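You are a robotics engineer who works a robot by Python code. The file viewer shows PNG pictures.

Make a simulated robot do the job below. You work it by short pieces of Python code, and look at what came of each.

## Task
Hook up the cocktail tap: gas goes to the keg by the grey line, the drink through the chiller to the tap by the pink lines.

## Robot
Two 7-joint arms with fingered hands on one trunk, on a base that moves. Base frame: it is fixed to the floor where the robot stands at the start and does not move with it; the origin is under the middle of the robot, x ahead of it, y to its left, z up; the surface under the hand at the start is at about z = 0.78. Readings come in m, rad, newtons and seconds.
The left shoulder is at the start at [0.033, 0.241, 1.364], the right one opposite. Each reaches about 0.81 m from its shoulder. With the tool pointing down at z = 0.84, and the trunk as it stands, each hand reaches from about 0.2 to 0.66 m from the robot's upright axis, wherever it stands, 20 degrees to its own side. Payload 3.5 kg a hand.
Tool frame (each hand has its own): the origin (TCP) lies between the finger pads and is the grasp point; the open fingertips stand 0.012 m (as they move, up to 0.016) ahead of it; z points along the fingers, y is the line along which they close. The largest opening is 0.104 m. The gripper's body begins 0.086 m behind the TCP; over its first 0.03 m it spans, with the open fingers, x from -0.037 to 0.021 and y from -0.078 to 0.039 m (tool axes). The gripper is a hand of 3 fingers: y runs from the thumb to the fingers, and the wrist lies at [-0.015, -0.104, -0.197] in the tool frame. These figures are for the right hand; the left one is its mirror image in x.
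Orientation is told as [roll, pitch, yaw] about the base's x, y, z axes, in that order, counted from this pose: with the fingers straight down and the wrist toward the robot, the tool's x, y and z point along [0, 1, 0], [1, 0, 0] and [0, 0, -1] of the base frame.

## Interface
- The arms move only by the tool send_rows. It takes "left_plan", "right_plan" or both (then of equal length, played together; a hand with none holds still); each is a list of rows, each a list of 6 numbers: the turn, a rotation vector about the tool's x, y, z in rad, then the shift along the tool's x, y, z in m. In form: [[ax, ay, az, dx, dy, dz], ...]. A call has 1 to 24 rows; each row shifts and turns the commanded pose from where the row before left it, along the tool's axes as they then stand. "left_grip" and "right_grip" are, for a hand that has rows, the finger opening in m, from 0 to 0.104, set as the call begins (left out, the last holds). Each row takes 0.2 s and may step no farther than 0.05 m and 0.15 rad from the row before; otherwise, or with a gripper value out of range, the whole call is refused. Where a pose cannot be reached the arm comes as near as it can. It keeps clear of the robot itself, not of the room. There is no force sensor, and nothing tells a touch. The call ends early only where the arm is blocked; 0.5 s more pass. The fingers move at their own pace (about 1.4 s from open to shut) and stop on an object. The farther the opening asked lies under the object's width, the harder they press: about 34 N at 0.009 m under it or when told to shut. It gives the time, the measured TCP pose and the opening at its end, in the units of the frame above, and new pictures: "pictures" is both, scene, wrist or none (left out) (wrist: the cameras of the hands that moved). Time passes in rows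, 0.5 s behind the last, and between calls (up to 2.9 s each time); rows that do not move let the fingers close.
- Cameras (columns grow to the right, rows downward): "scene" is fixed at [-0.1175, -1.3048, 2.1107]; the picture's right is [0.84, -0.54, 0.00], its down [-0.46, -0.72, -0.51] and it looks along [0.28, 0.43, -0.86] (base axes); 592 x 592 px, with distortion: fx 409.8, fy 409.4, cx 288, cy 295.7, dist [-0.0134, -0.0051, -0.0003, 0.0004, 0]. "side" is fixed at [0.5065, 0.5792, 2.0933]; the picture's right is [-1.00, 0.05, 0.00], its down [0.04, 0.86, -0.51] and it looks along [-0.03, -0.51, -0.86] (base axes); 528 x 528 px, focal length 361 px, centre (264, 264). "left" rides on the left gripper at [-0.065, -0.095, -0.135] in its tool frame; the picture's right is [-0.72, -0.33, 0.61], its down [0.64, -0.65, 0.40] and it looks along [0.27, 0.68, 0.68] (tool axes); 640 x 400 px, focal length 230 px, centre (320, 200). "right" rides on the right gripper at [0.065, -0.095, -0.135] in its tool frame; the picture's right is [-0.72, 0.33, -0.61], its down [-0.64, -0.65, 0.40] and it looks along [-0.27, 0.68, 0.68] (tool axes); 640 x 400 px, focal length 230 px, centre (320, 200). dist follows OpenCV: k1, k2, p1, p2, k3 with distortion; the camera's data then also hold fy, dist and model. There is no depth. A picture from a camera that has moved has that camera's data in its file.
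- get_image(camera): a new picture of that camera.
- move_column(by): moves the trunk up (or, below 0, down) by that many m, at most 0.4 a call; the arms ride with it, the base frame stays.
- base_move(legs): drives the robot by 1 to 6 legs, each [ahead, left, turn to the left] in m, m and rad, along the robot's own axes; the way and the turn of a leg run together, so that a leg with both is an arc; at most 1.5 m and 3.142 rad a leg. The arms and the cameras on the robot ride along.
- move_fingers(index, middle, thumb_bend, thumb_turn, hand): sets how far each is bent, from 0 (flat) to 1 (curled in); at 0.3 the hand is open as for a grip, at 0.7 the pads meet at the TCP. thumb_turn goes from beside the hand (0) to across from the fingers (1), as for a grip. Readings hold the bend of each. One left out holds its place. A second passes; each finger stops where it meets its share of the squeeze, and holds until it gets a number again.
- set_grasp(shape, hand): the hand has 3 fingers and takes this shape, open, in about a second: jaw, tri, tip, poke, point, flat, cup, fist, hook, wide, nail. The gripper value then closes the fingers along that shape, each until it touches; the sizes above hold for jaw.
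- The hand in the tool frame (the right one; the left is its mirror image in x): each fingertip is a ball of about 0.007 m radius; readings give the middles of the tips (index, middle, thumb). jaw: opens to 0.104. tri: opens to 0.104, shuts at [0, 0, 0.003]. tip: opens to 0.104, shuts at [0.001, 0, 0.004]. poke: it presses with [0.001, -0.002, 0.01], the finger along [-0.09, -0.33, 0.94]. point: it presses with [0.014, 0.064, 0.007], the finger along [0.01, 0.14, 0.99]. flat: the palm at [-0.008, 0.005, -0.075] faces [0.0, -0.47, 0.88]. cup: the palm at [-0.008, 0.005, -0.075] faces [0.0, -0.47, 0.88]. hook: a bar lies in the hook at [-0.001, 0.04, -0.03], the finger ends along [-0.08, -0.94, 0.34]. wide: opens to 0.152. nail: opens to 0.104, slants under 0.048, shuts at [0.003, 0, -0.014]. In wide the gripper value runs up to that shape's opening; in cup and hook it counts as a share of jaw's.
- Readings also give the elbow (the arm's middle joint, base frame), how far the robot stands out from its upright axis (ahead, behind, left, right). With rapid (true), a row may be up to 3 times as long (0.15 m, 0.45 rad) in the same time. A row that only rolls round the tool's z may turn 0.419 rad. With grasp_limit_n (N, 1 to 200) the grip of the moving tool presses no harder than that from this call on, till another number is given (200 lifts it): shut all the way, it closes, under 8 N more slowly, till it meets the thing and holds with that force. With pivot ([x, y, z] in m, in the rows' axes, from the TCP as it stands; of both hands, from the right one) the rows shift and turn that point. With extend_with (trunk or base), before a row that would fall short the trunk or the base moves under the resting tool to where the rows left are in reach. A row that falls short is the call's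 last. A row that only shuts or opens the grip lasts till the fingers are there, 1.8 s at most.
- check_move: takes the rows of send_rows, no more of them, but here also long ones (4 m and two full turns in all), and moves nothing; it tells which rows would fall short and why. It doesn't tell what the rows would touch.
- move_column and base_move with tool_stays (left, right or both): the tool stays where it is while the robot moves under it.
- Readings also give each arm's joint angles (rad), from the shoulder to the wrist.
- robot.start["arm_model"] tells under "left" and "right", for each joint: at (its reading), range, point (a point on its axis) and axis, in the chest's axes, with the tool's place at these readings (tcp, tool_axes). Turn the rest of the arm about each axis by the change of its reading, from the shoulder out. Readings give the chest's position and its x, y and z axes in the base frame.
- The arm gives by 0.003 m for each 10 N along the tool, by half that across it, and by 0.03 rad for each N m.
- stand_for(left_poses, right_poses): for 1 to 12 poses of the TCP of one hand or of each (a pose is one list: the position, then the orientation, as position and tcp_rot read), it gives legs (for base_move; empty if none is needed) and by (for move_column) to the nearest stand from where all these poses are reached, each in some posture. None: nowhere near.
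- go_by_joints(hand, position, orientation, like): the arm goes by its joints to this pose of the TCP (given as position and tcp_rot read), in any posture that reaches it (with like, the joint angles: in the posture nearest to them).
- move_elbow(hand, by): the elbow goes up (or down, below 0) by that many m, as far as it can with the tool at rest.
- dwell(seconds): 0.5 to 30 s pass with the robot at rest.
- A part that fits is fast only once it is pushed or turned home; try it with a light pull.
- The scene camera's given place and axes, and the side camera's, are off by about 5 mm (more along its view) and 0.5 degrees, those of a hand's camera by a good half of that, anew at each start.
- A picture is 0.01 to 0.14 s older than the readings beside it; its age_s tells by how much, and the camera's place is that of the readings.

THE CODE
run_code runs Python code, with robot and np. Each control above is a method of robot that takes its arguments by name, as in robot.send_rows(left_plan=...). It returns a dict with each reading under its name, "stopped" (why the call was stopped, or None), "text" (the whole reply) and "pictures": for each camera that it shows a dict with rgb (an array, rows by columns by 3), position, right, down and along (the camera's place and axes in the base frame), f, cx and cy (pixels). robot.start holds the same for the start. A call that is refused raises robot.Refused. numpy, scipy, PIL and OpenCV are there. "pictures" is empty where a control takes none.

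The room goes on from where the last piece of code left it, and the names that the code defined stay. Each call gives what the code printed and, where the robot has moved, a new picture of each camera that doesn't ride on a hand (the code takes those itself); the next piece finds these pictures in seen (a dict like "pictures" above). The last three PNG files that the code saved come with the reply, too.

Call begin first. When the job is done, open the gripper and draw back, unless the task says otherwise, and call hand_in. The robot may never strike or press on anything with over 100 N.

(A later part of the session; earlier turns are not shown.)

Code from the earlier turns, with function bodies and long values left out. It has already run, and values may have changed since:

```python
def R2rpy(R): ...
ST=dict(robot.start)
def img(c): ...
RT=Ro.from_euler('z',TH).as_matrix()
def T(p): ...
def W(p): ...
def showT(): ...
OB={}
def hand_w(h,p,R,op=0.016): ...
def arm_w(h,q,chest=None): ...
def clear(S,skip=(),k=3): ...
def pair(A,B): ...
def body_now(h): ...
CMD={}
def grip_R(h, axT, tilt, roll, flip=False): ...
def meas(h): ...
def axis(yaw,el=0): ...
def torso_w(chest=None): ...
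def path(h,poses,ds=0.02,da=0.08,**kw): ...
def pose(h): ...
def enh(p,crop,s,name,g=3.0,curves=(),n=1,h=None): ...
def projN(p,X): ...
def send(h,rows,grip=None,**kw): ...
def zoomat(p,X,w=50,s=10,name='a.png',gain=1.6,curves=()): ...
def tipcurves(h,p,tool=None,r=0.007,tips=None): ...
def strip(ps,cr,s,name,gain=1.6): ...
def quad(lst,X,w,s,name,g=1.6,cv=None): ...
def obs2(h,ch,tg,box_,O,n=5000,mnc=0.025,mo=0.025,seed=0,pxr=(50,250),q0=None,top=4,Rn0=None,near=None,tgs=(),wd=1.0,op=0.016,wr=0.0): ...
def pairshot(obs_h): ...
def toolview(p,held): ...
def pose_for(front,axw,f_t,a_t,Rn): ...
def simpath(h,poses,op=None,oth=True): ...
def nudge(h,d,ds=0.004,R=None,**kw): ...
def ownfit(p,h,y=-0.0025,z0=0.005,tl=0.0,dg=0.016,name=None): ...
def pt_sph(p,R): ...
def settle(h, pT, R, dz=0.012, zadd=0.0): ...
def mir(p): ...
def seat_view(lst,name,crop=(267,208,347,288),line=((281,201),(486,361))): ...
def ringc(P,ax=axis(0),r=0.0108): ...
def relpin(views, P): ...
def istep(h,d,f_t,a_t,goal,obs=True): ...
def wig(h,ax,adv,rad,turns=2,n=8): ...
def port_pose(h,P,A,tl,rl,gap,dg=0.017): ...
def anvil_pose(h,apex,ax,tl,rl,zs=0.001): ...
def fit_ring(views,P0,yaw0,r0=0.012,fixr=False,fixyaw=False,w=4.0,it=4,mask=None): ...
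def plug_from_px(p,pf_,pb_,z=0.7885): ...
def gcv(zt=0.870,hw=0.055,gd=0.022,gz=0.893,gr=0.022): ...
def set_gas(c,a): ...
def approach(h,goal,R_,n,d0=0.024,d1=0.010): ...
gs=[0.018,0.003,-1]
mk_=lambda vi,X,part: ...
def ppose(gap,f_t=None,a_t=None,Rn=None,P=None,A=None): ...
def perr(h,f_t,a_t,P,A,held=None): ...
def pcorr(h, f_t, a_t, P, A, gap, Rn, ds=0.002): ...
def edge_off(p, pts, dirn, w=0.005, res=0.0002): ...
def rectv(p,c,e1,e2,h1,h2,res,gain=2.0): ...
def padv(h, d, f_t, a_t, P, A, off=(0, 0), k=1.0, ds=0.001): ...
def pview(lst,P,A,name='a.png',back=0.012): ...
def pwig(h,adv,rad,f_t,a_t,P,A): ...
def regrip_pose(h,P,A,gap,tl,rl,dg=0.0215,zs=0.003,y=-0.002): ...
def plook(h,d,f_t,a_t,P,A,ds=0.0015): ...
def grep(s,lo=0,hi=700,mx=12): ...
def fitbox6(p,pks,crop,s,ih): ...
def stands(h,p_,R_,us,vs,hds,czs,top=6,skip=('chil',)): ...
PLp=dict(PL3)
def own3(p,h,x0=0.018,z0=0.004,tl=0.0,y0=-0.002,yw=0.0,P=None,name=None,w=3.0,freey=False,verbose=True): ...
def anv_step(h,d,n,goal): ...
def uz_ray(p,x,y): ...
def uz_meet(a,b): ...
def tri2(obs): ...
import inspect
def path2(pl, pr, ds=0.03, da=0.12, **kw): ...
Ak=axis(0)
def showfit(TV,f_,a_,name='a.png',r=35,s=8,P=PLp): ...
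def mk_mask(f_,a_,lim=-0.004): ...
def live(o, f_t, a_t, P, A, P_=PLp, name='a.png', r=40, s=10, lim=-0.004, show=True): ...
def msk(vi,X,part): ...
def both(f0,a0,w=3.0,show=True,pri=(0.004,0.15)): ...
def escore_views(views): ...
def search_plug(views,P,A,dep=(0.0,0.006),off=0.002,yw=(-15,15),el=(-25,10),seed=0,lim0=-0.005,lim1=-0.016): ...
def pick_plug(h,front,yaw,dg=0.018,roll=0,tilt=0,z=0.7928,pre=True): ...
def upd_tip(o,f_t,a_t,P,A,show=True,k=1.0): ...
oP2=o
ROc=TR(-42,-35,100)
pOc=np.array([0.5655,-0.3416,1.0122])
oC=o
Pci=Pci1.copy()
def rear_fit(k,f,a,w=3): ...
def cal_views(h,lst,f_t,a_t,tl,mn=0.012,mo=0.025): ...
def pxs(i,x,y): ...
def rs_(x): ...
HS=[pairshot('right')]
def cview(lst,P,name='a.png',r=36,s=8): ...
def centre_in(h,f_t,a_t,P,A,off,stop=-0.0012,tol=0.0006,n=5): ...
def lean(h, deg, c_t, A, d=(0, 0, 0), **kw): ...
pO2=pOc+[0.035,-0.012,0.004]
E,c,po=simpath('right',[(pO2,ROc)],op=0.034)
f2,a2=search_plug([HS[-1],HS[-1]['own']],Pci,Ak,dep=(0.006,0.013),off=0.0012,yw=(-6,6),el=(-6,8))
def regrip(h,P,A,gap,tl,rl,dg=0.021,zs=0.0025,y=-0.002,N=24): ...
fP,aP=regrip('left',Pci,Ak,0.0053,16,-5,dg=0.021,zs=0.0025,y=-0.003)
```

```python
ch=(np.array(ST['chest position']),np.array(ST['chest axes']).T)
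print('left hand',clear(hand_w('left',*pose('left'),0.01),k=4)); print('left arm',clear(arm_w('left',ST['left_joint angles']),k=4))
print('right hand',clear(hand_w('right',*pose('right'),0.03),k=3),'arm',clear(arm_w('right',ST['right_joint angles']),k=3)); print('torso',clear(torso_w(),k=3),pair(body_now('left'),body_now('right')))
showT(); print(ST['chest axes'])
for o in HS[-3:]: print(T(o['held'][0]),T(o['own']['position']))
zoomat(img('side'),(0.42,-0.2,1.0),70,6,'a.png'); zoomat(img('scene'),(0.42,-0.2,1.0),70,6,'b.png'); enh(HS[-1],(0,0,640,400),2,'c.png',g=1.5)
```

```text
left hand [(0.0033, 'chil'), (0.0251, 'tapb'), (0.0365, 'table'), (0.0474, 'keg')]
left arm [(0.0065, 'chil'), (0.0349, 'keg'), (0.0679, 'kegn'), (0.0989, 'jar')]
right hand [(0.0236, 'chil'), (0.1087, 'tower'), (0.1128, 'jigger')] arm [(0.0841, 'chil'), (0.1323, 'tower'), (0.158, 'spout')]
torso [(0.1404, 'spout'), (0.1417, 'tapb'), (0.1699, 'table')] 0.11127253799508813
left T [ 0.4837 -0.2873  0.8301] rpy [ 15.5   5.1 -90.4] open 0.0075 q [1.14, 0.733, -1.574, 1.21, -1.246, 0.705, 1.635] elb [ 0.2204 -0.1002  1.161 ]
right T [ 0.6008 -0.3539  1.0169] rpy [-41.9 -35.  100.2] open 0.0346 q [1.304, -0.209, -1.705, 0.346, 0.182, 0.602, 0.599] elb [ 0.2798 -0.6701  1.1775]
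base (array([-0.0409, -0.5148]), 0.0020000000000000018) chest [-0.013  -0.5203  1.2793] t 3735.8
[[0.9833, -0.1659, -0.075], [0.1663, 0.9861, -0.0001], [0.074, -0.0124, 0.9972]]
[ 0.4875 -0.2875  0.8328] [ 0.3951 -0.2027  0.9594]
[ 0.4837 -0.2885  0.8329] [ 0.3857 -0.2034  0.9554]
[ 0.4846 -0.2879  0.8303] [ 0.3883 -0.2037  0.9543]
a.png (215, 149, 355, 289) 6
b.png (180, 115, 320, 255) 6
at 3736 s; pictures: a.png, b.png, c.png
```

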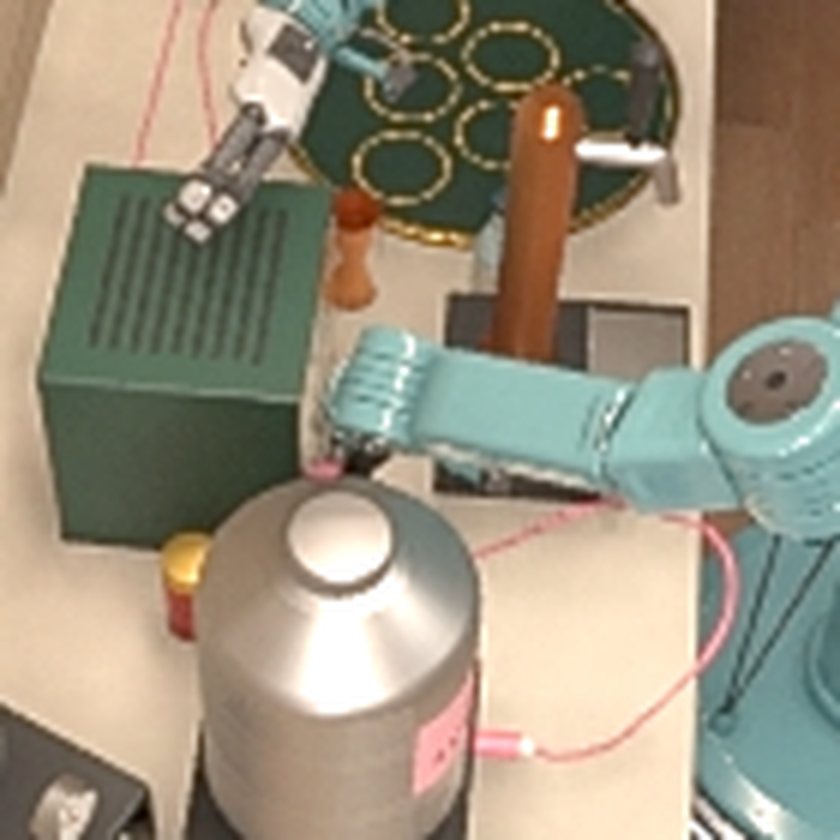

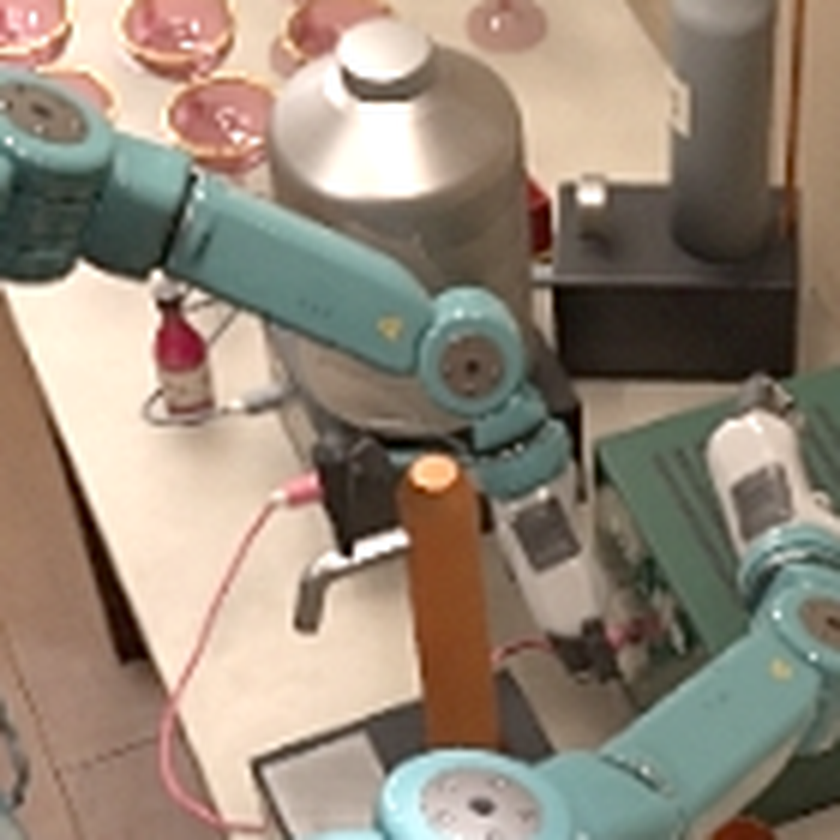

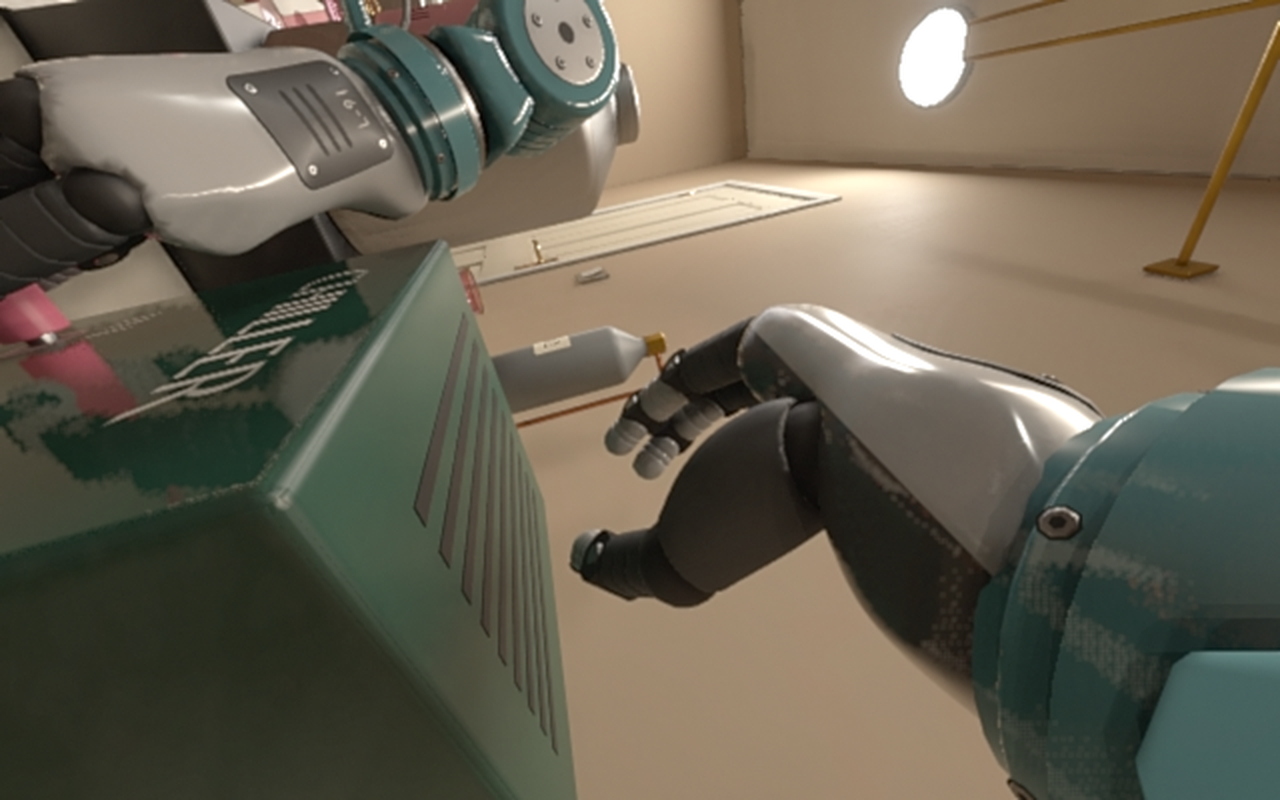

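```python
nudge('left',[0,0.0003,-0.0015],ds=0.002)
pwig('left',0.002,0.0016,fP,aP,Pci,Ak); own3(HS[-1]['own'],'left',0.022,0.001,16,P=PLp,w=2.0,name='b.png')
cview(HS[-3:],Pci+[0,0,0.004])
```

```text
left T [ 0.4855 -0.2879  0.8301] err mm [-4.4  0.2 -1. ] rot [-1.  5. -7.] q [1.138, 0.73, -1.573, 1.204, -1.244, 0.703, 1.63]
left T [ 0.4896 -0.2858  0.8315] err mm [-2.3  2.4  0.4] rot [-3.  1. -2.] q [1.138, 0.724, -1.566, 1.189, -1.239, 0.709, 1.618]
246 right [ 0.4794 -0.4907  1.0095]
  tip: along 17.0 left 1.6 up -1.6 | yaw -0.0 el -0.2
  lag along 2.5 left -1.6 up 0.0 0.0071 [[-0.0129, 0.0058, 0.0044], [0.0079, 0.0096, 0.0046], [-0.0007, -0.0175, 0.003]]
left dg 0.0223 z 0.0022 tilt 15.8 y -0.0020 n 22 mad 0.33
at 3741 s; pictures: scene, side, b.png, a.png
```

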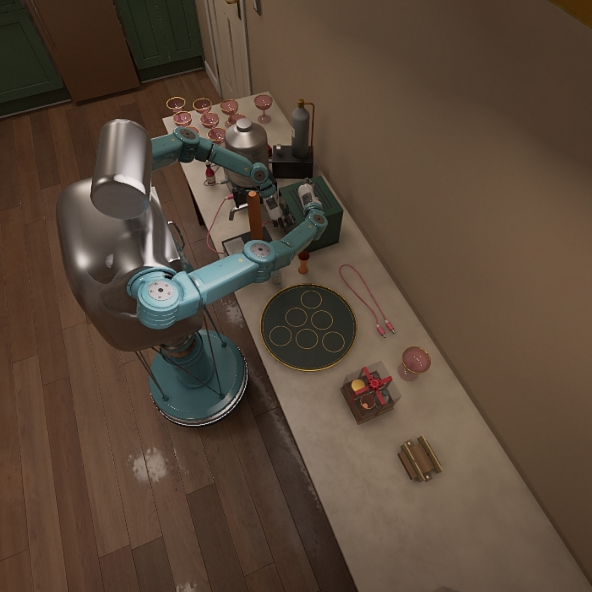

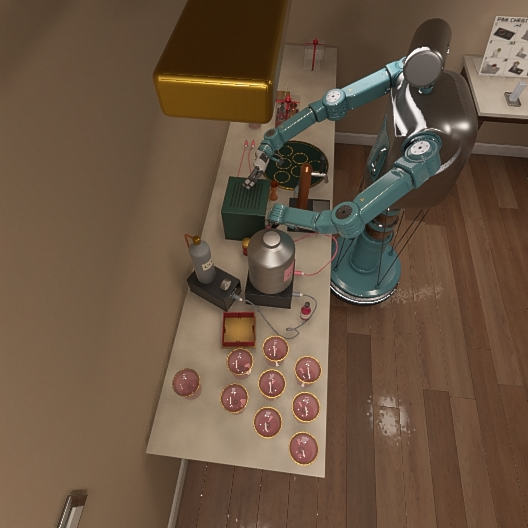

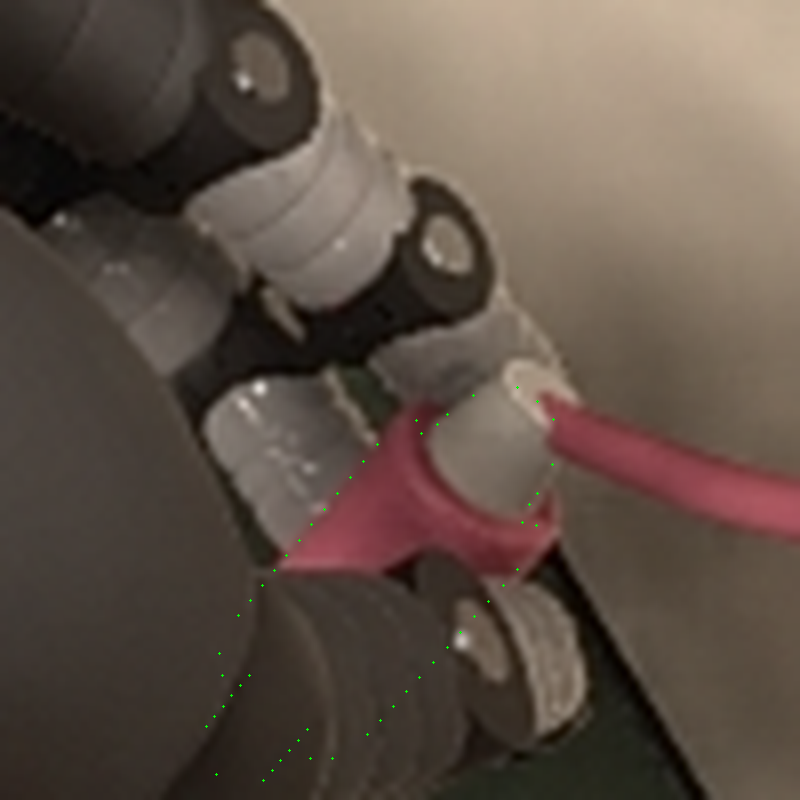

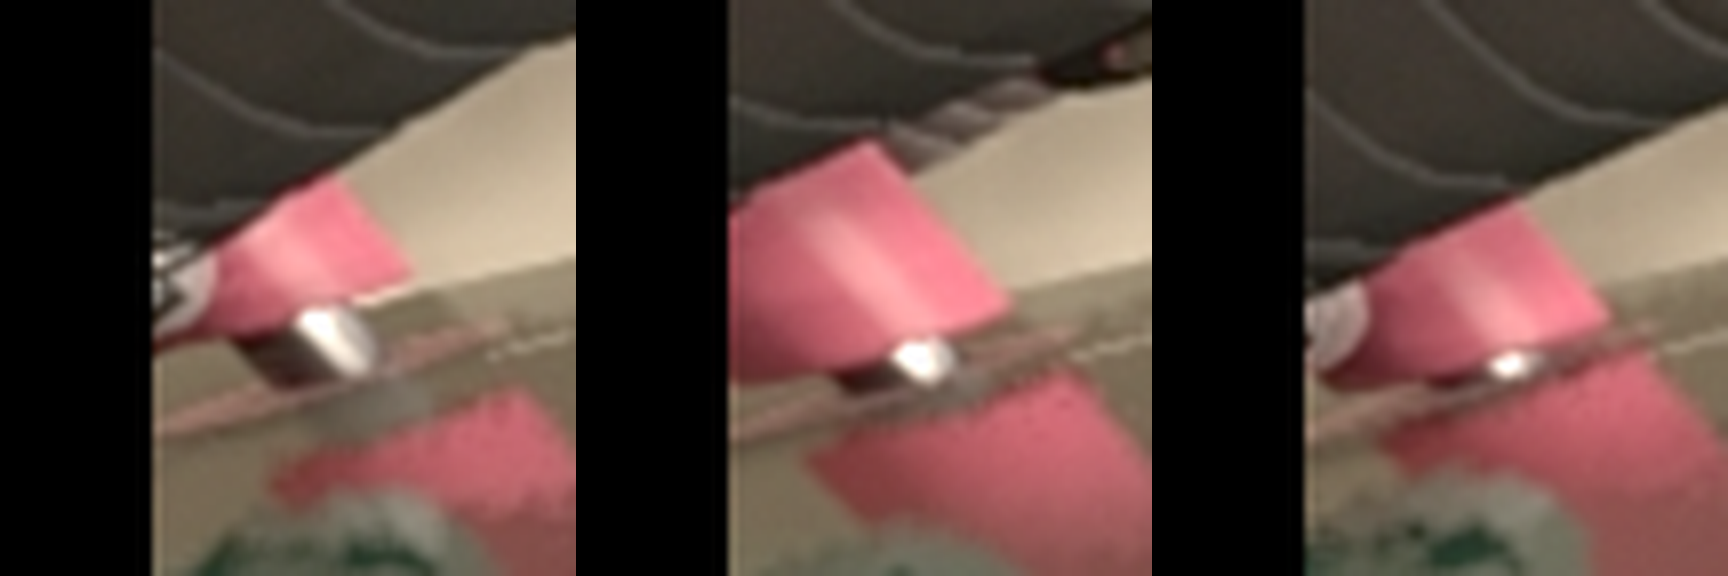

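```python
pwig('left',0.003,0.0014,fP,aP,Pci,Ak)
cview(HS[-3:],Pci+[0,0,0.004])
```

```text
left T [ 0.489  -0.2864  0.827 ] err mm [-5.9  1.7 -4.1] rot [-0.  6. -4.] q [1.133, 0.712, -1.562, 1.169, -1.234, 0.714, 1.607]
247 right [ 0.4793 -0.4905  1.0095]
  tip: along 17.2 left 0.9 up -5.5 | yaw -0.1 el -0.4
  lag along 5.3 left -0.9 up 3.7 0.0083 [[-0.0072, 0.0065, 0.0033], [0.0083, 0.0093, 0.0043], [0.0003, -0.0156, 0.0018]]
at 3745 s; pictures: scene, side, a.png
```

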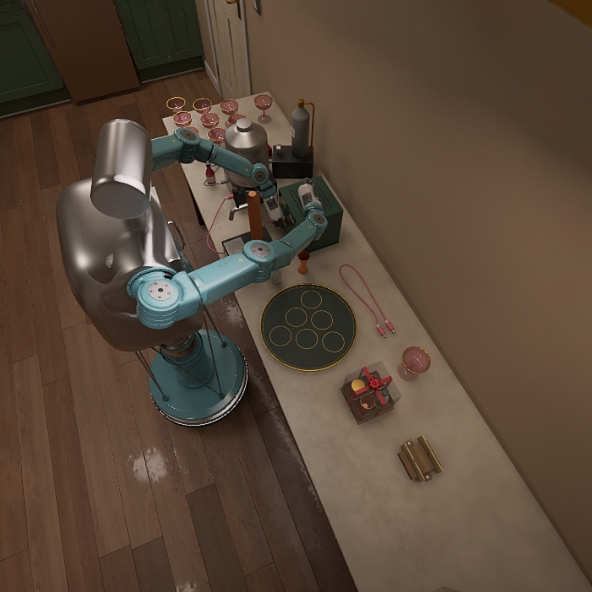

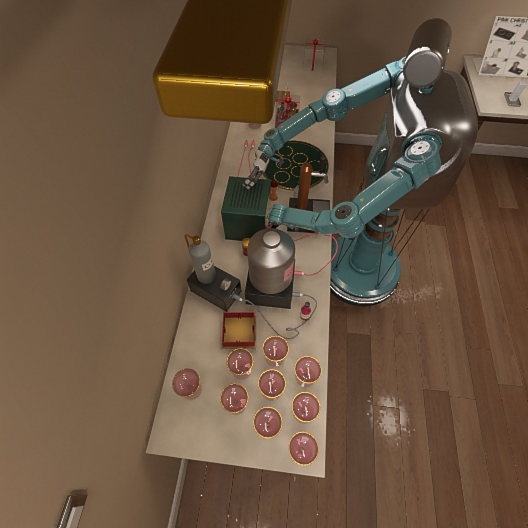

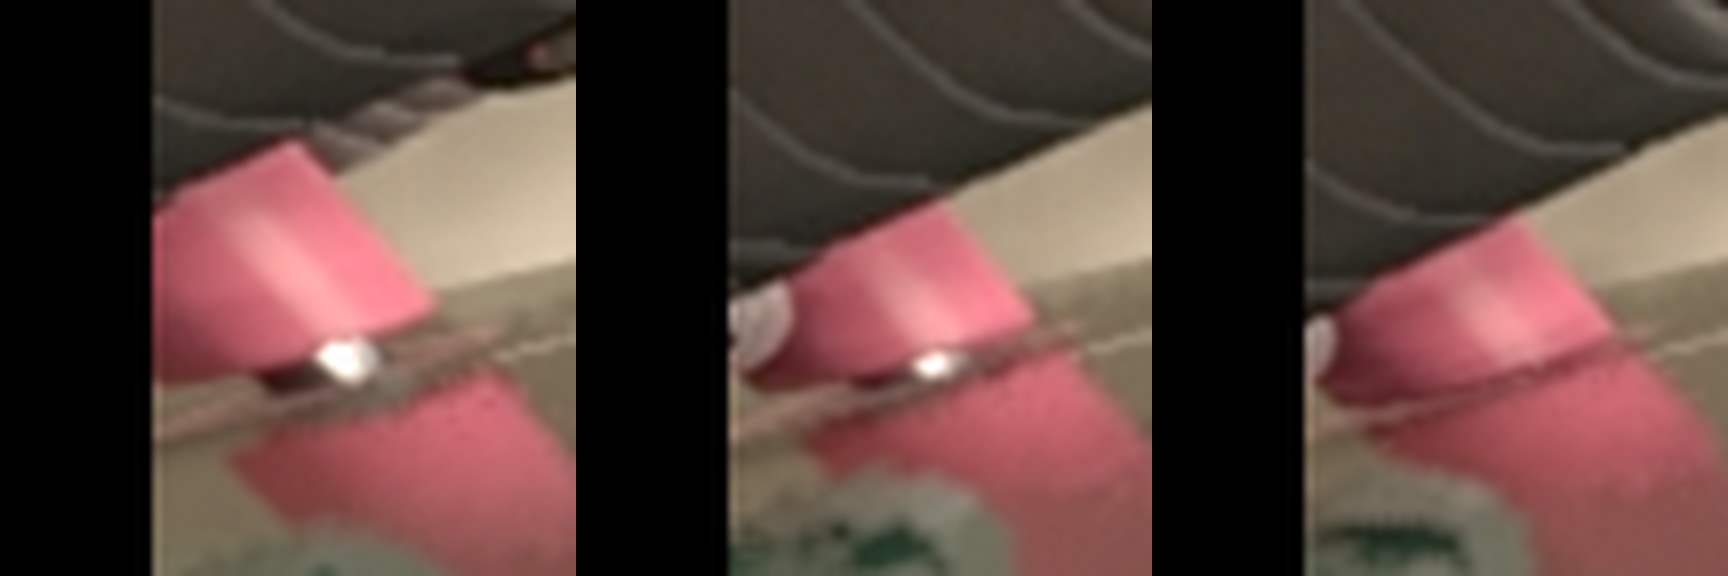

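```python
nudge('left',[-0.005,0,-0.003],ds=0.0025,grip=0.0,grasp_limit_n=8)
send('left',[[0]*6]*2,grip=0.030)
HS.append(pairshot('right'))
fP,aP=regrip('left',Pci,Ak,0.0003,16,-5,dg=0.0205,zs=0.003,y=-0.003,N=18)
pwig('left',0.007,0.0012,fP,aP,Pci,Ak)
plook('left',[-0.0105,0,0],fP,aP,Pci,Ak,ds=0.002)
cview(HS[-3:],Pci+[0,0,0.004])
```

```text
left T [ 0.489  -0.2879  0.8265] err mm [-0.9  0.2 -1.6] rot [-0.  3. -1.] q [1.131, 0.721, -1.566, 1.185, -1.243, 0.698, 1.618]
248 right [ 0.4783 -0.4905  1.0081]
[(-0.0007, 'chil'), (0.0292, 'tapb')]
left T [ 0.4864 -0.2871  0.8351] err mm [0.4 1.3 1.9] rot [-4. -3. -5.] q [1.143, 0.74, -1.573, 1.225, -1.257, 0.695, 1.646]
off [-0.7  0.2  1.7]
left T [ 0.4865 -0.288   0.8323] err mm [0.  0.6 0.4] rot [-4. -3. -5.] q [1.141, 0.738, -1.573, 1.222, -1.255, 0.695, 1.642]
off [-0.9  0.4 -0.6]
free lag [ 0.  -0.7 -0.1] dg 0.0222
0.0092 [[-0.0096, 0.0097, 0.0045], [0.0084, 0.0089, 0.0037], [0.0001, -0.0179, 0.0035]]
left T [ 0.4884 -0.2878  0.8322] err mm [-5.1  0.8  0.3] rot [-4.  7. -8.] q [1.138, 0.721, -1.564, 1.189, -1.239, 0.714, 1.62]
249 right [ 0.4789 -0.4915  1.0098]
  tip: along 16.8 left -0.3 up -0.7 | yaw -0.2 el -0.4
  lag along 4.7 left -0.6 up 0.3 0.0093 [[-0.0096, 0.0097, 0.0045], [0.0084, 0.0089, 0.0037], [-0.0009, -0.0174, 0.0029]]
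left T [ 0.4867 -0.2889  0.832 ] err mm [ 3.7 -0.3  0.1] rot [-3. -5. -2.] q [1.138, 0.742, -1.571, 1.229, -1.26, 0.688, 1.646]
250 right [ 0.4791 -0.4911  1.0093]
  tip: along 15.1 left -0.2 up 0.2 | yaw 0.2 el 0.2
  lag along -4.1 left -0.4 up -0.1 0.0086 [[-0.0091, 0.0071, 0.0037], [0.0065, 0.0086, 0.0039], [0.0012, -0.0183, 0.0033]]
at 3759 s; pictures: scene, side, a.png
```

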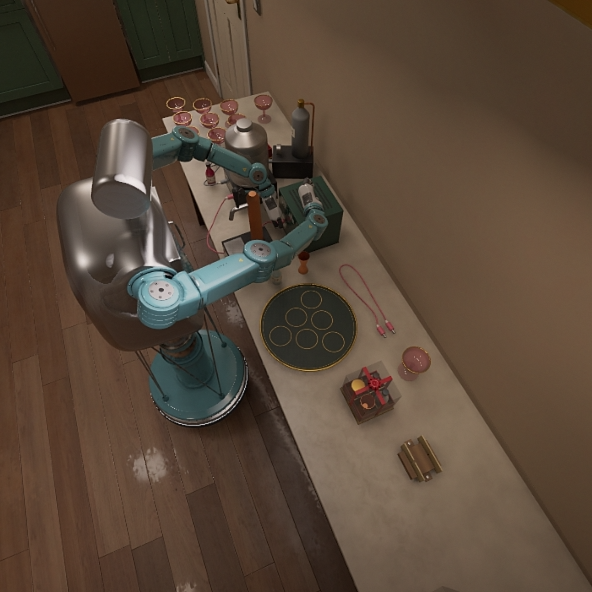

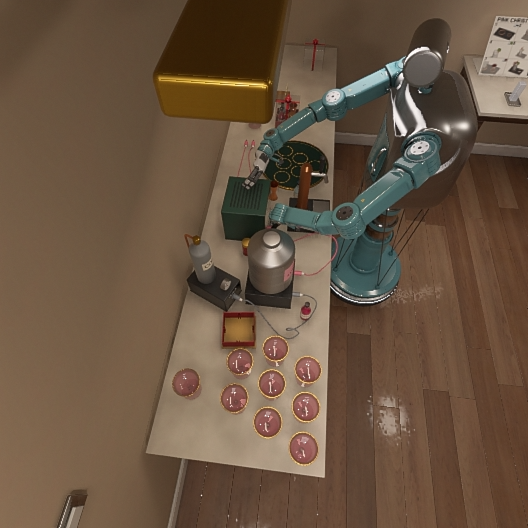

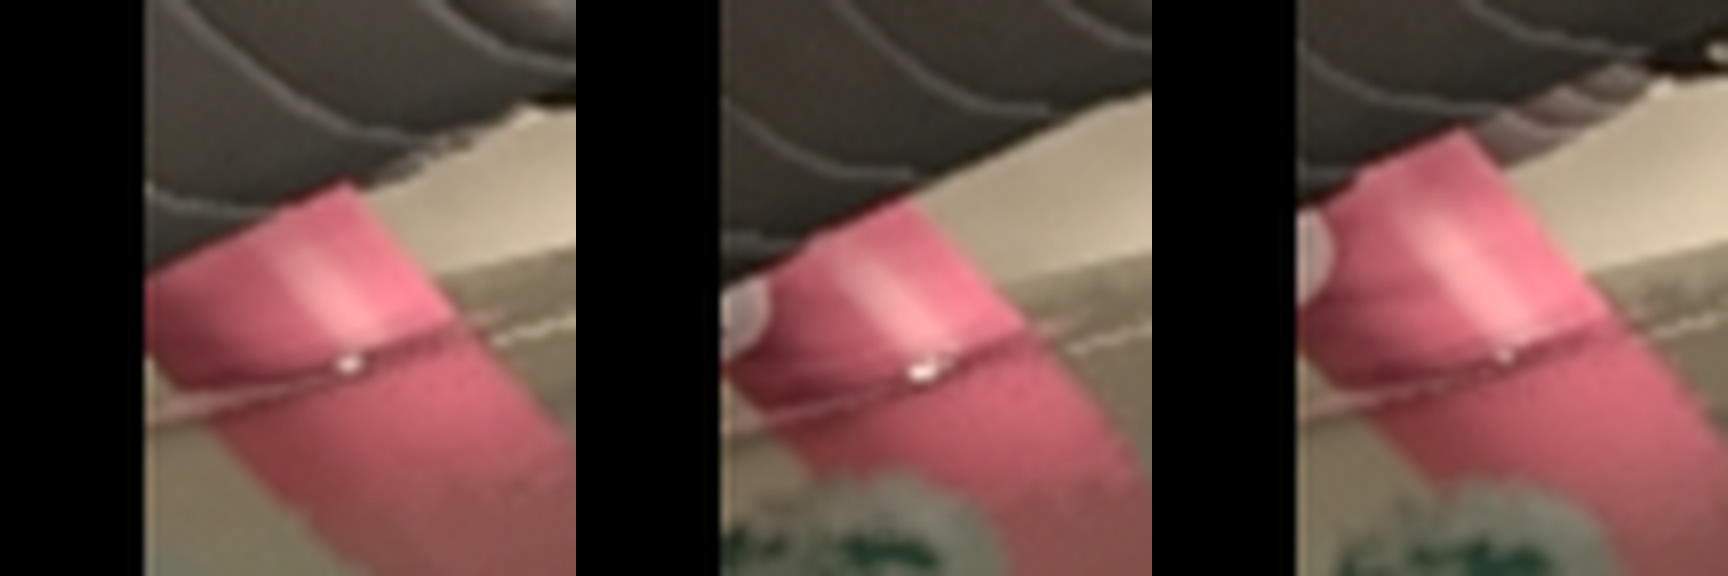

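```python
nudge('left',[0.007,0,0],ds=0.002,grip=0.0,grasp_limit_n=24)
pwig('left',0.005,0.0014,fP,aP,Pci,Ak)
plook('left',[-0.007,0,0],fP,aP,Pci,Ak,ds=0.002)
cview(HS[-3:],Pci+[0,0,0.004],r=24,s=12)
```

```text
left T [ 0.4852 -0.2889  0.8319] err mm [-4.8 -0.3  0. ] rot [ -1.   5. -11.] q [1.138, 0.73, -1.569, 1.21, -1.25, 0.707, 1.634]
left T [ 0.4859 -0.2887  0.8302] err mm [-9.1 -0.1 -1.7] rot [ -2.  12. -12.] q [1.134, 0.717, -1.56, 1.182, -1.236, 0.721, 1.613]
251 right [ 0.4765 -0.4918  1.0096]
  tip: along 14.7 left -1.2 up -2.6 | yaw -0.4 el -0.7
  lag along 8.3 left 0.2 up 2.0 0.0096 [[-0.0081, 0.0076, 0.0026], [0.0109, 0.0087, 0.0033], [0.0004, -0.0184, 0.0034]]
left T [ 0.4849 -0.2891  0.8319] err mm [-3.1 -0.5  0. ] rot [ -3.   2. -10.] q [1.134, 0.731, -1.566, 1.211, -1.251, 0.702, 1.632]
252 right [ 0.4794 -0.4922  1.0093]
  tip: along 14.1 left -1.6 up -1.1 | yaw -0.2 el -0.1
  lag along 2.0 left 0.7 up 0.9 0.0095 [[-0.0075, 0.0078, 0.0025], [0.0109, 0.0087, 0.0033], [0.0015, -0.0185, 0.0035]]
at 3766 s; pictures: scene, side, a.png
```

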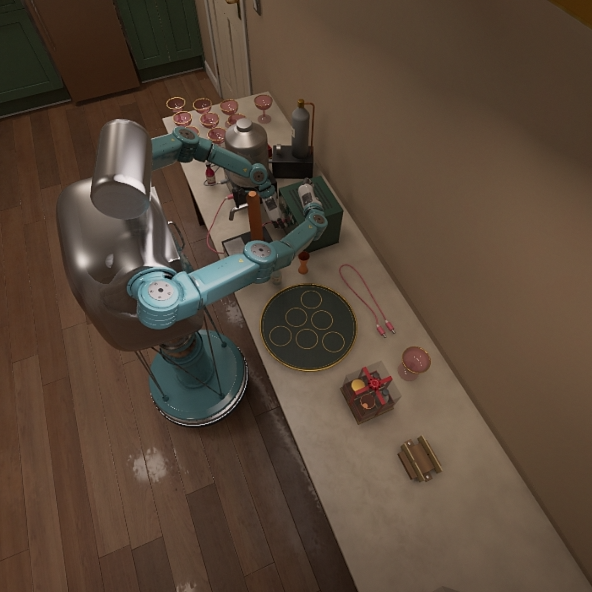

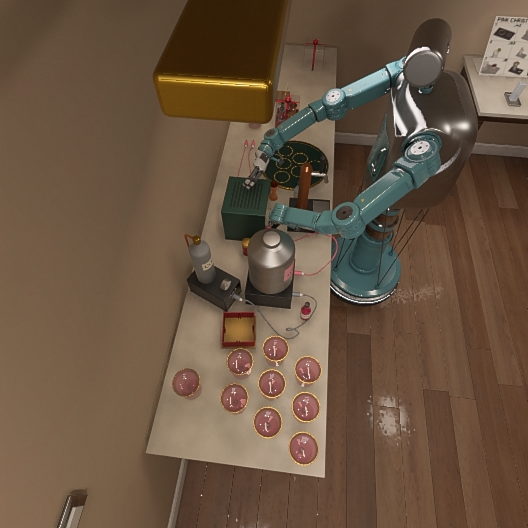

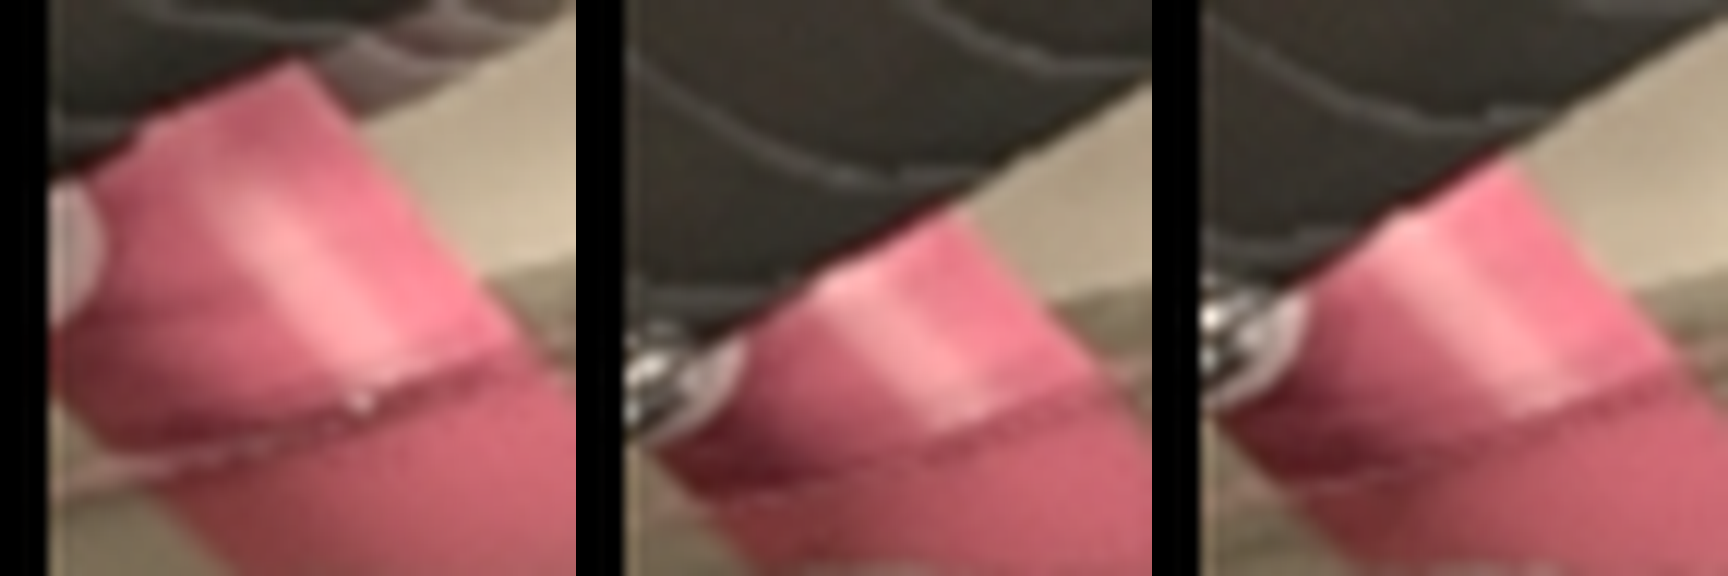

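```python
nudge('left',[-0.0015,0,-0.0005],ds=0.002,grip=0.0,grasp_limit_n=6)
send('left',[[0]*6]*2,grip=0.034)
zt=T(CMD['left'][1]@[0,0,1.]); nudge('left',-0.012*zt+[-0.002,0,0],ds=0.006); nudge('left',-0.04*zt+[-0.005,0,0],ds=0.015)
OB['plugP2']=('b',np.array([0.487,-0.285,0.83]),np.array([0.022,0.009,0.009]),0.0)
o=pairshot('right'); enh(o,(0,100,120,200),8,'a.png',g=2.0); enh(o['own'],(160,140,480,400),3,'b.png',g=1.5)
for oo in (o['own'],oC['own'],oP2): print(projN(oo,np.array([W(np.array([0.5089,-0.381,0.83]))]))[0])
```

```text
left T [ 0.4848 -0.2883  0.8304] err mm [-1.7  0.3 -1. ] rot [-3. -0. -3.] q [1.134, 0.737, -1.567, 1.218, -1.257, 0.693, 1.639]
left T [ 0.4825 -0.2888  0.8423] err mm [ 1.3  0.9 -0.6] rot [-1. -0. -5.] q [1.159, 0.768, -1.581, 1.283, -1.283, 0.693, 1.691]
left T [ 0.465  -0.294   0.8827] err mm [-0.3 -0.8  1.5] rot [-1. -0. -3.] q [1.241, 0.864, -1.616, 1.485, -1.368, 0.7, 1.866]
253 right [ 0.4799 -0.4922  1.0091]
[[310.5499 212.1276]]
[[270.2234 276.7387]]
[[389.8585 341.533 ]]
at 3771 s; pictures: scene, side, a.png, b.png
```

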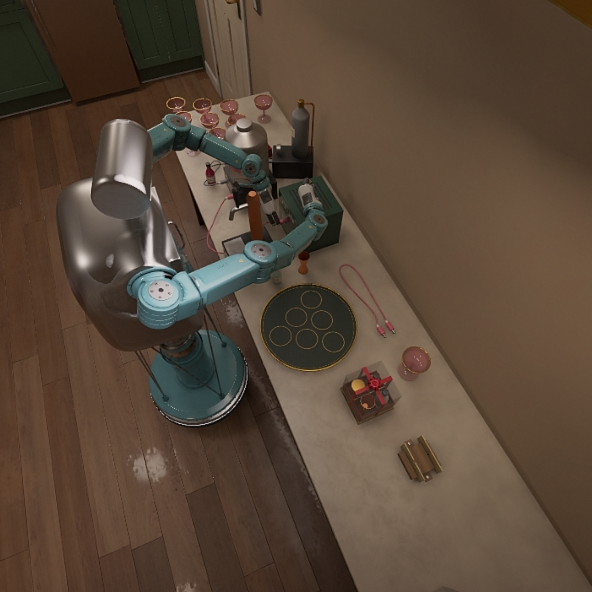

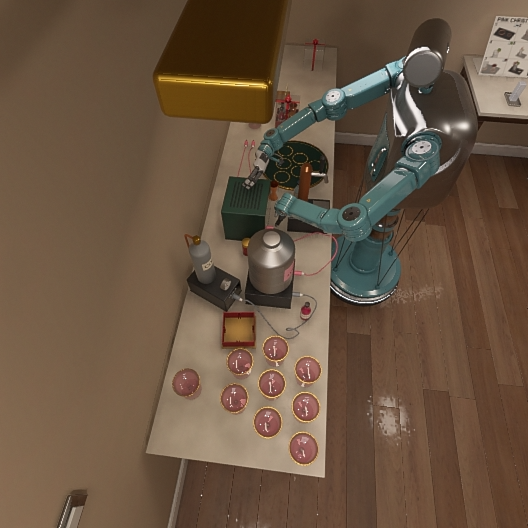

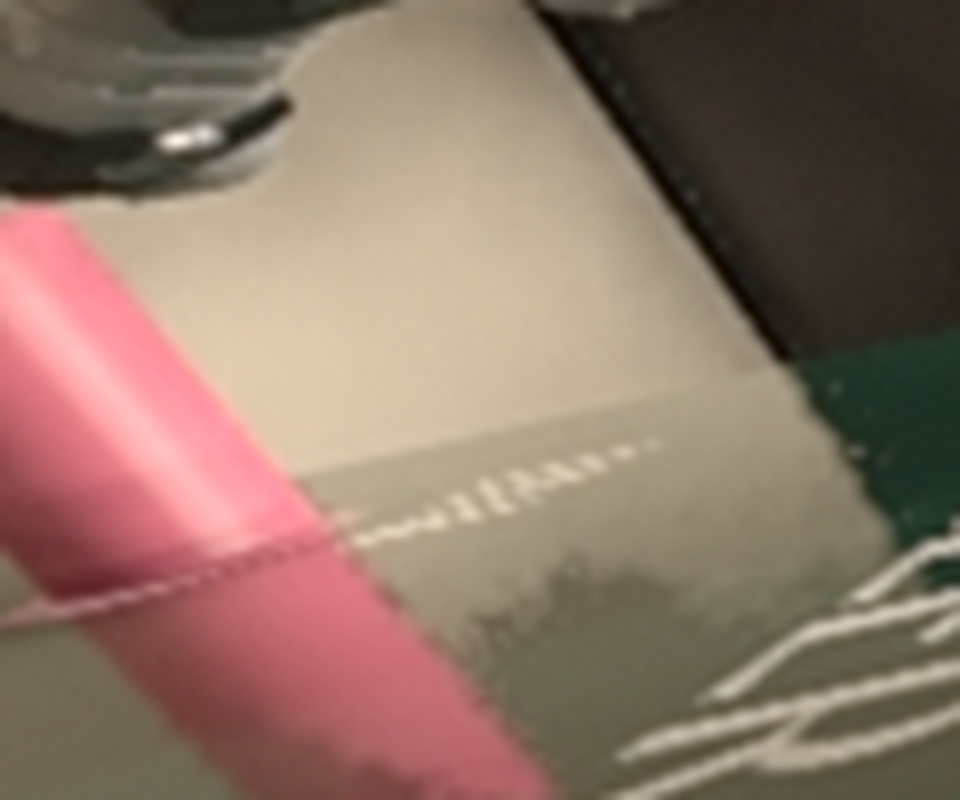

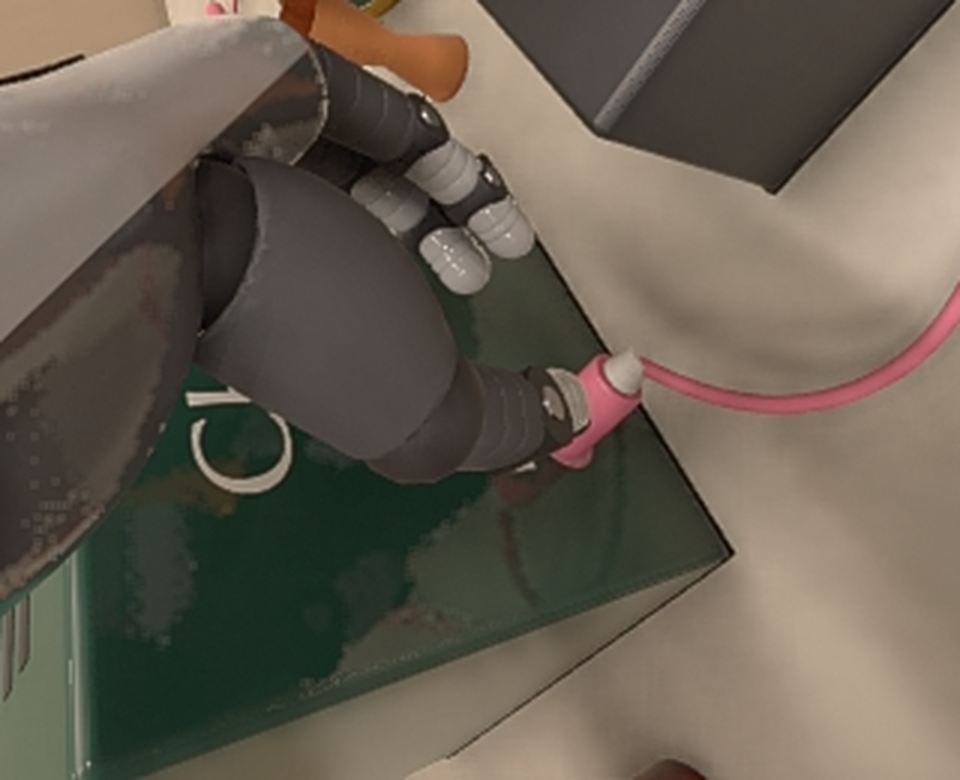

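```python
import traceback; print(inspect.currentframe().f_code.co_filename)
pp=[((0.45,-0.28,0.93),CMD['left'][1]),((0.36,-0.23,0.98),CMD['left'][1]),((0.27,-0.21,0.98),CMD['left'][1])]
E,c,po=simpath('left',pp,op=0.034); assert E<0.002 and c>0.015
path('left',pp,ds=0.03)
Rq=grip_R('right',axis(-90),0,0); pq=np.array([0.66,-0.835,0.7928])
print(np.degrees(R2rpy(RT.T@Rq)),clear(hand_w('right',W(pq),Rq,0.028),k=3))
_=stands('right',pq,Rq,[-0.03,0.01],[-0.4,-0.5,-0.6,-0.7],[-20,0,20],[1.19,1.24],top=8,skip=('table',))
zoomat(img('scene'),(0.60,-0.65,0.8),70,7,'a.png'); zoomat(img('side'),(0.60,-0.65,0.8),50,9,'b.png')
print({k:OB[k] for k in ('jigger','sbottle','tower','spout','chil','tapb','tray') if k in OB}); print(OB.keys())
```

```text
code803
sim left ikerr 0.0000 [(0.0294, 'h:chil'), (0.0333, 'h:tapb'), (0.0444, 'h:tower'), (0.0513, 'a:keg')] other 0.099 q [ 1.32  0.99 -1.61  1.65 -1.39  0.77  1.96]
sim left ikerr 0.0000 [(0.0436, 'h:tower'), (0.0632, 'a:keg'), (0.0636, 'h:spout'), (0.0666, 'h:tapb')] other 0.127 q [ 1.37  1.36 -1.59  2.04 -1.39  0.81  1.99]
sim left ikerr 0.0000 [(0.0832, 'h:tower'), (0.0885, 'h:spout'), (0.0972, 'a:keg'), (0.1049, 'h:keg')] other 0.217 q [ 1.31  1.66 -1.65  2.31 -1.43  0.74  1.93]
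left T [ 0.2704 -0.2087  0.9807] err mm [0.4 1.3 0.7] rot [-3. -0. -5.] q [1.262, 1.653, -1.593, 2.306, -1.415, 0.738, 1.92]
[0. 0. 0.] [(0.0014, 'table'), (0.0244, 'apron'), (0.0397, 'tray')]
   ([(0.0935, 'gift'), (0.0957, 'glassR')], (0.01, -0.4, 20, 1.19), 0.507, [1.39, 1.4, -1.92, 1.24, 1.47, -0.29, 0.38])
   ([(0.0931, 'gift'), (0.0952, 'glassR')], (-0.03, -0.5, 20, 1.19), 0.501, [1.67, 1.16, -2.26, 1.28, 1.07, -0.35, 1.01])
   ([(0.0931, 'gift'), (0.0955, 'glassR')], (-0.03, -0.5, 20, 1.24), 0.531, [1.51, 0.99, -2.37, 1.06, 1.1, -0.17, 1.14])
   ([(0.0931, 'gift'), (0.0952, 'glassR')], (0.01, -0.5, 0, 1.19), 0.524, [1.52, 0.71, -1.96, 1.11, 1.15, -0.49, 0.8])
   ([(0.093, 'gift'), (0.0949, 'glassR')], (-0.03, -0.4, 20, 1.19), 0.539, [0.47, 0.97, -0.1, 0.98, 1.02, -0.83, -0.1])
   ([(0.093, 'gift'), (0.0949, 'glassR')], (-0.03, -0.5, 20, 1.24), 0.531, [0.47, 0.71, -0.07, 1.05, 0.63, -0.85, 0.09])
   ([(0.093, 'gift'), (0.095, 'glassR')], (-0.03, -0.6, 20, 1.19), 0.48, [1.61, 1.04, -2.13, 1.41, 0.81, -0.57, 1.34])
   ([(0.093, 'gift'), (0.095, 'glassR')], (-0.03, -0.6, 20, 1.24), 0.513, [1.44, 0.9, -2.14, 1.19, 0.79, -0.44, 1.41])
a.png (271, 221, 411, 361) 7
b.png (204, 119, 304, 219) 9
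{'jigger': ('c', array([ 0.505, -0.495,  0.825]), 0.022, 0.044999999999999984), 'sbottle': ('c', array([ 0.39  , -0.5   ,  0.8325]), 0.017, 0.05249999999999999), 'tower': ('c', array([ 0.372 , -0.379 ,  0.9575]), 0.023, 0.1775), 'spout': ('b', array([ 0.315, -0.379,  1.115]), array([0.045, 0.013, 0.085]), np.float64(0.0)), 'chil': ('b', array([ 0.598 , -0.3325,  0.875 ]), array([0.092 , 0.0925, 0.095 ]), np.float64(0.0)), 'tapb': ('b', array([ 0.332 , -0.379 ,  0.8275]), array([0.09  , 0.055 , 0.0475]), 0.0), 'tray': ('c', array([ 0.425 , -0.72  ,  0.7875]), 0.18, 0.007500000000000007)}
dict_keys(['table', 'wall', 'kegb', 'keg', 'kegn', 'gasb', 'gas', 'gauge', 'pipe', 'chil', 'tapb', 'tower', 'spout', 'glassR', 'bottle', 'jar', 'jigger', 'sbottle', 'gift', 'tray', 'rib', 'g0', 'g1', 'g2', 'g3', 'g4', 'g5', 'g6', 'g7', 'switch', 'round', 'booth', 't2', 't3', 'cab', 'legFL', 'legBL', 'apron', 'wall3', 'k_base', 'k_prop', 'k_rack', 'k_card', 'k_trees', 'k_disc', 'k_sp', 'wallS', 'cover', 'bow', 'dframe', 'dhandle', 'glassP', 'plugB', 'plugA', 'rbox', 'lamp', 'plugP1', 'plugP2'])
at 3774 s; pictures: scene, side, a.png, b.png
```

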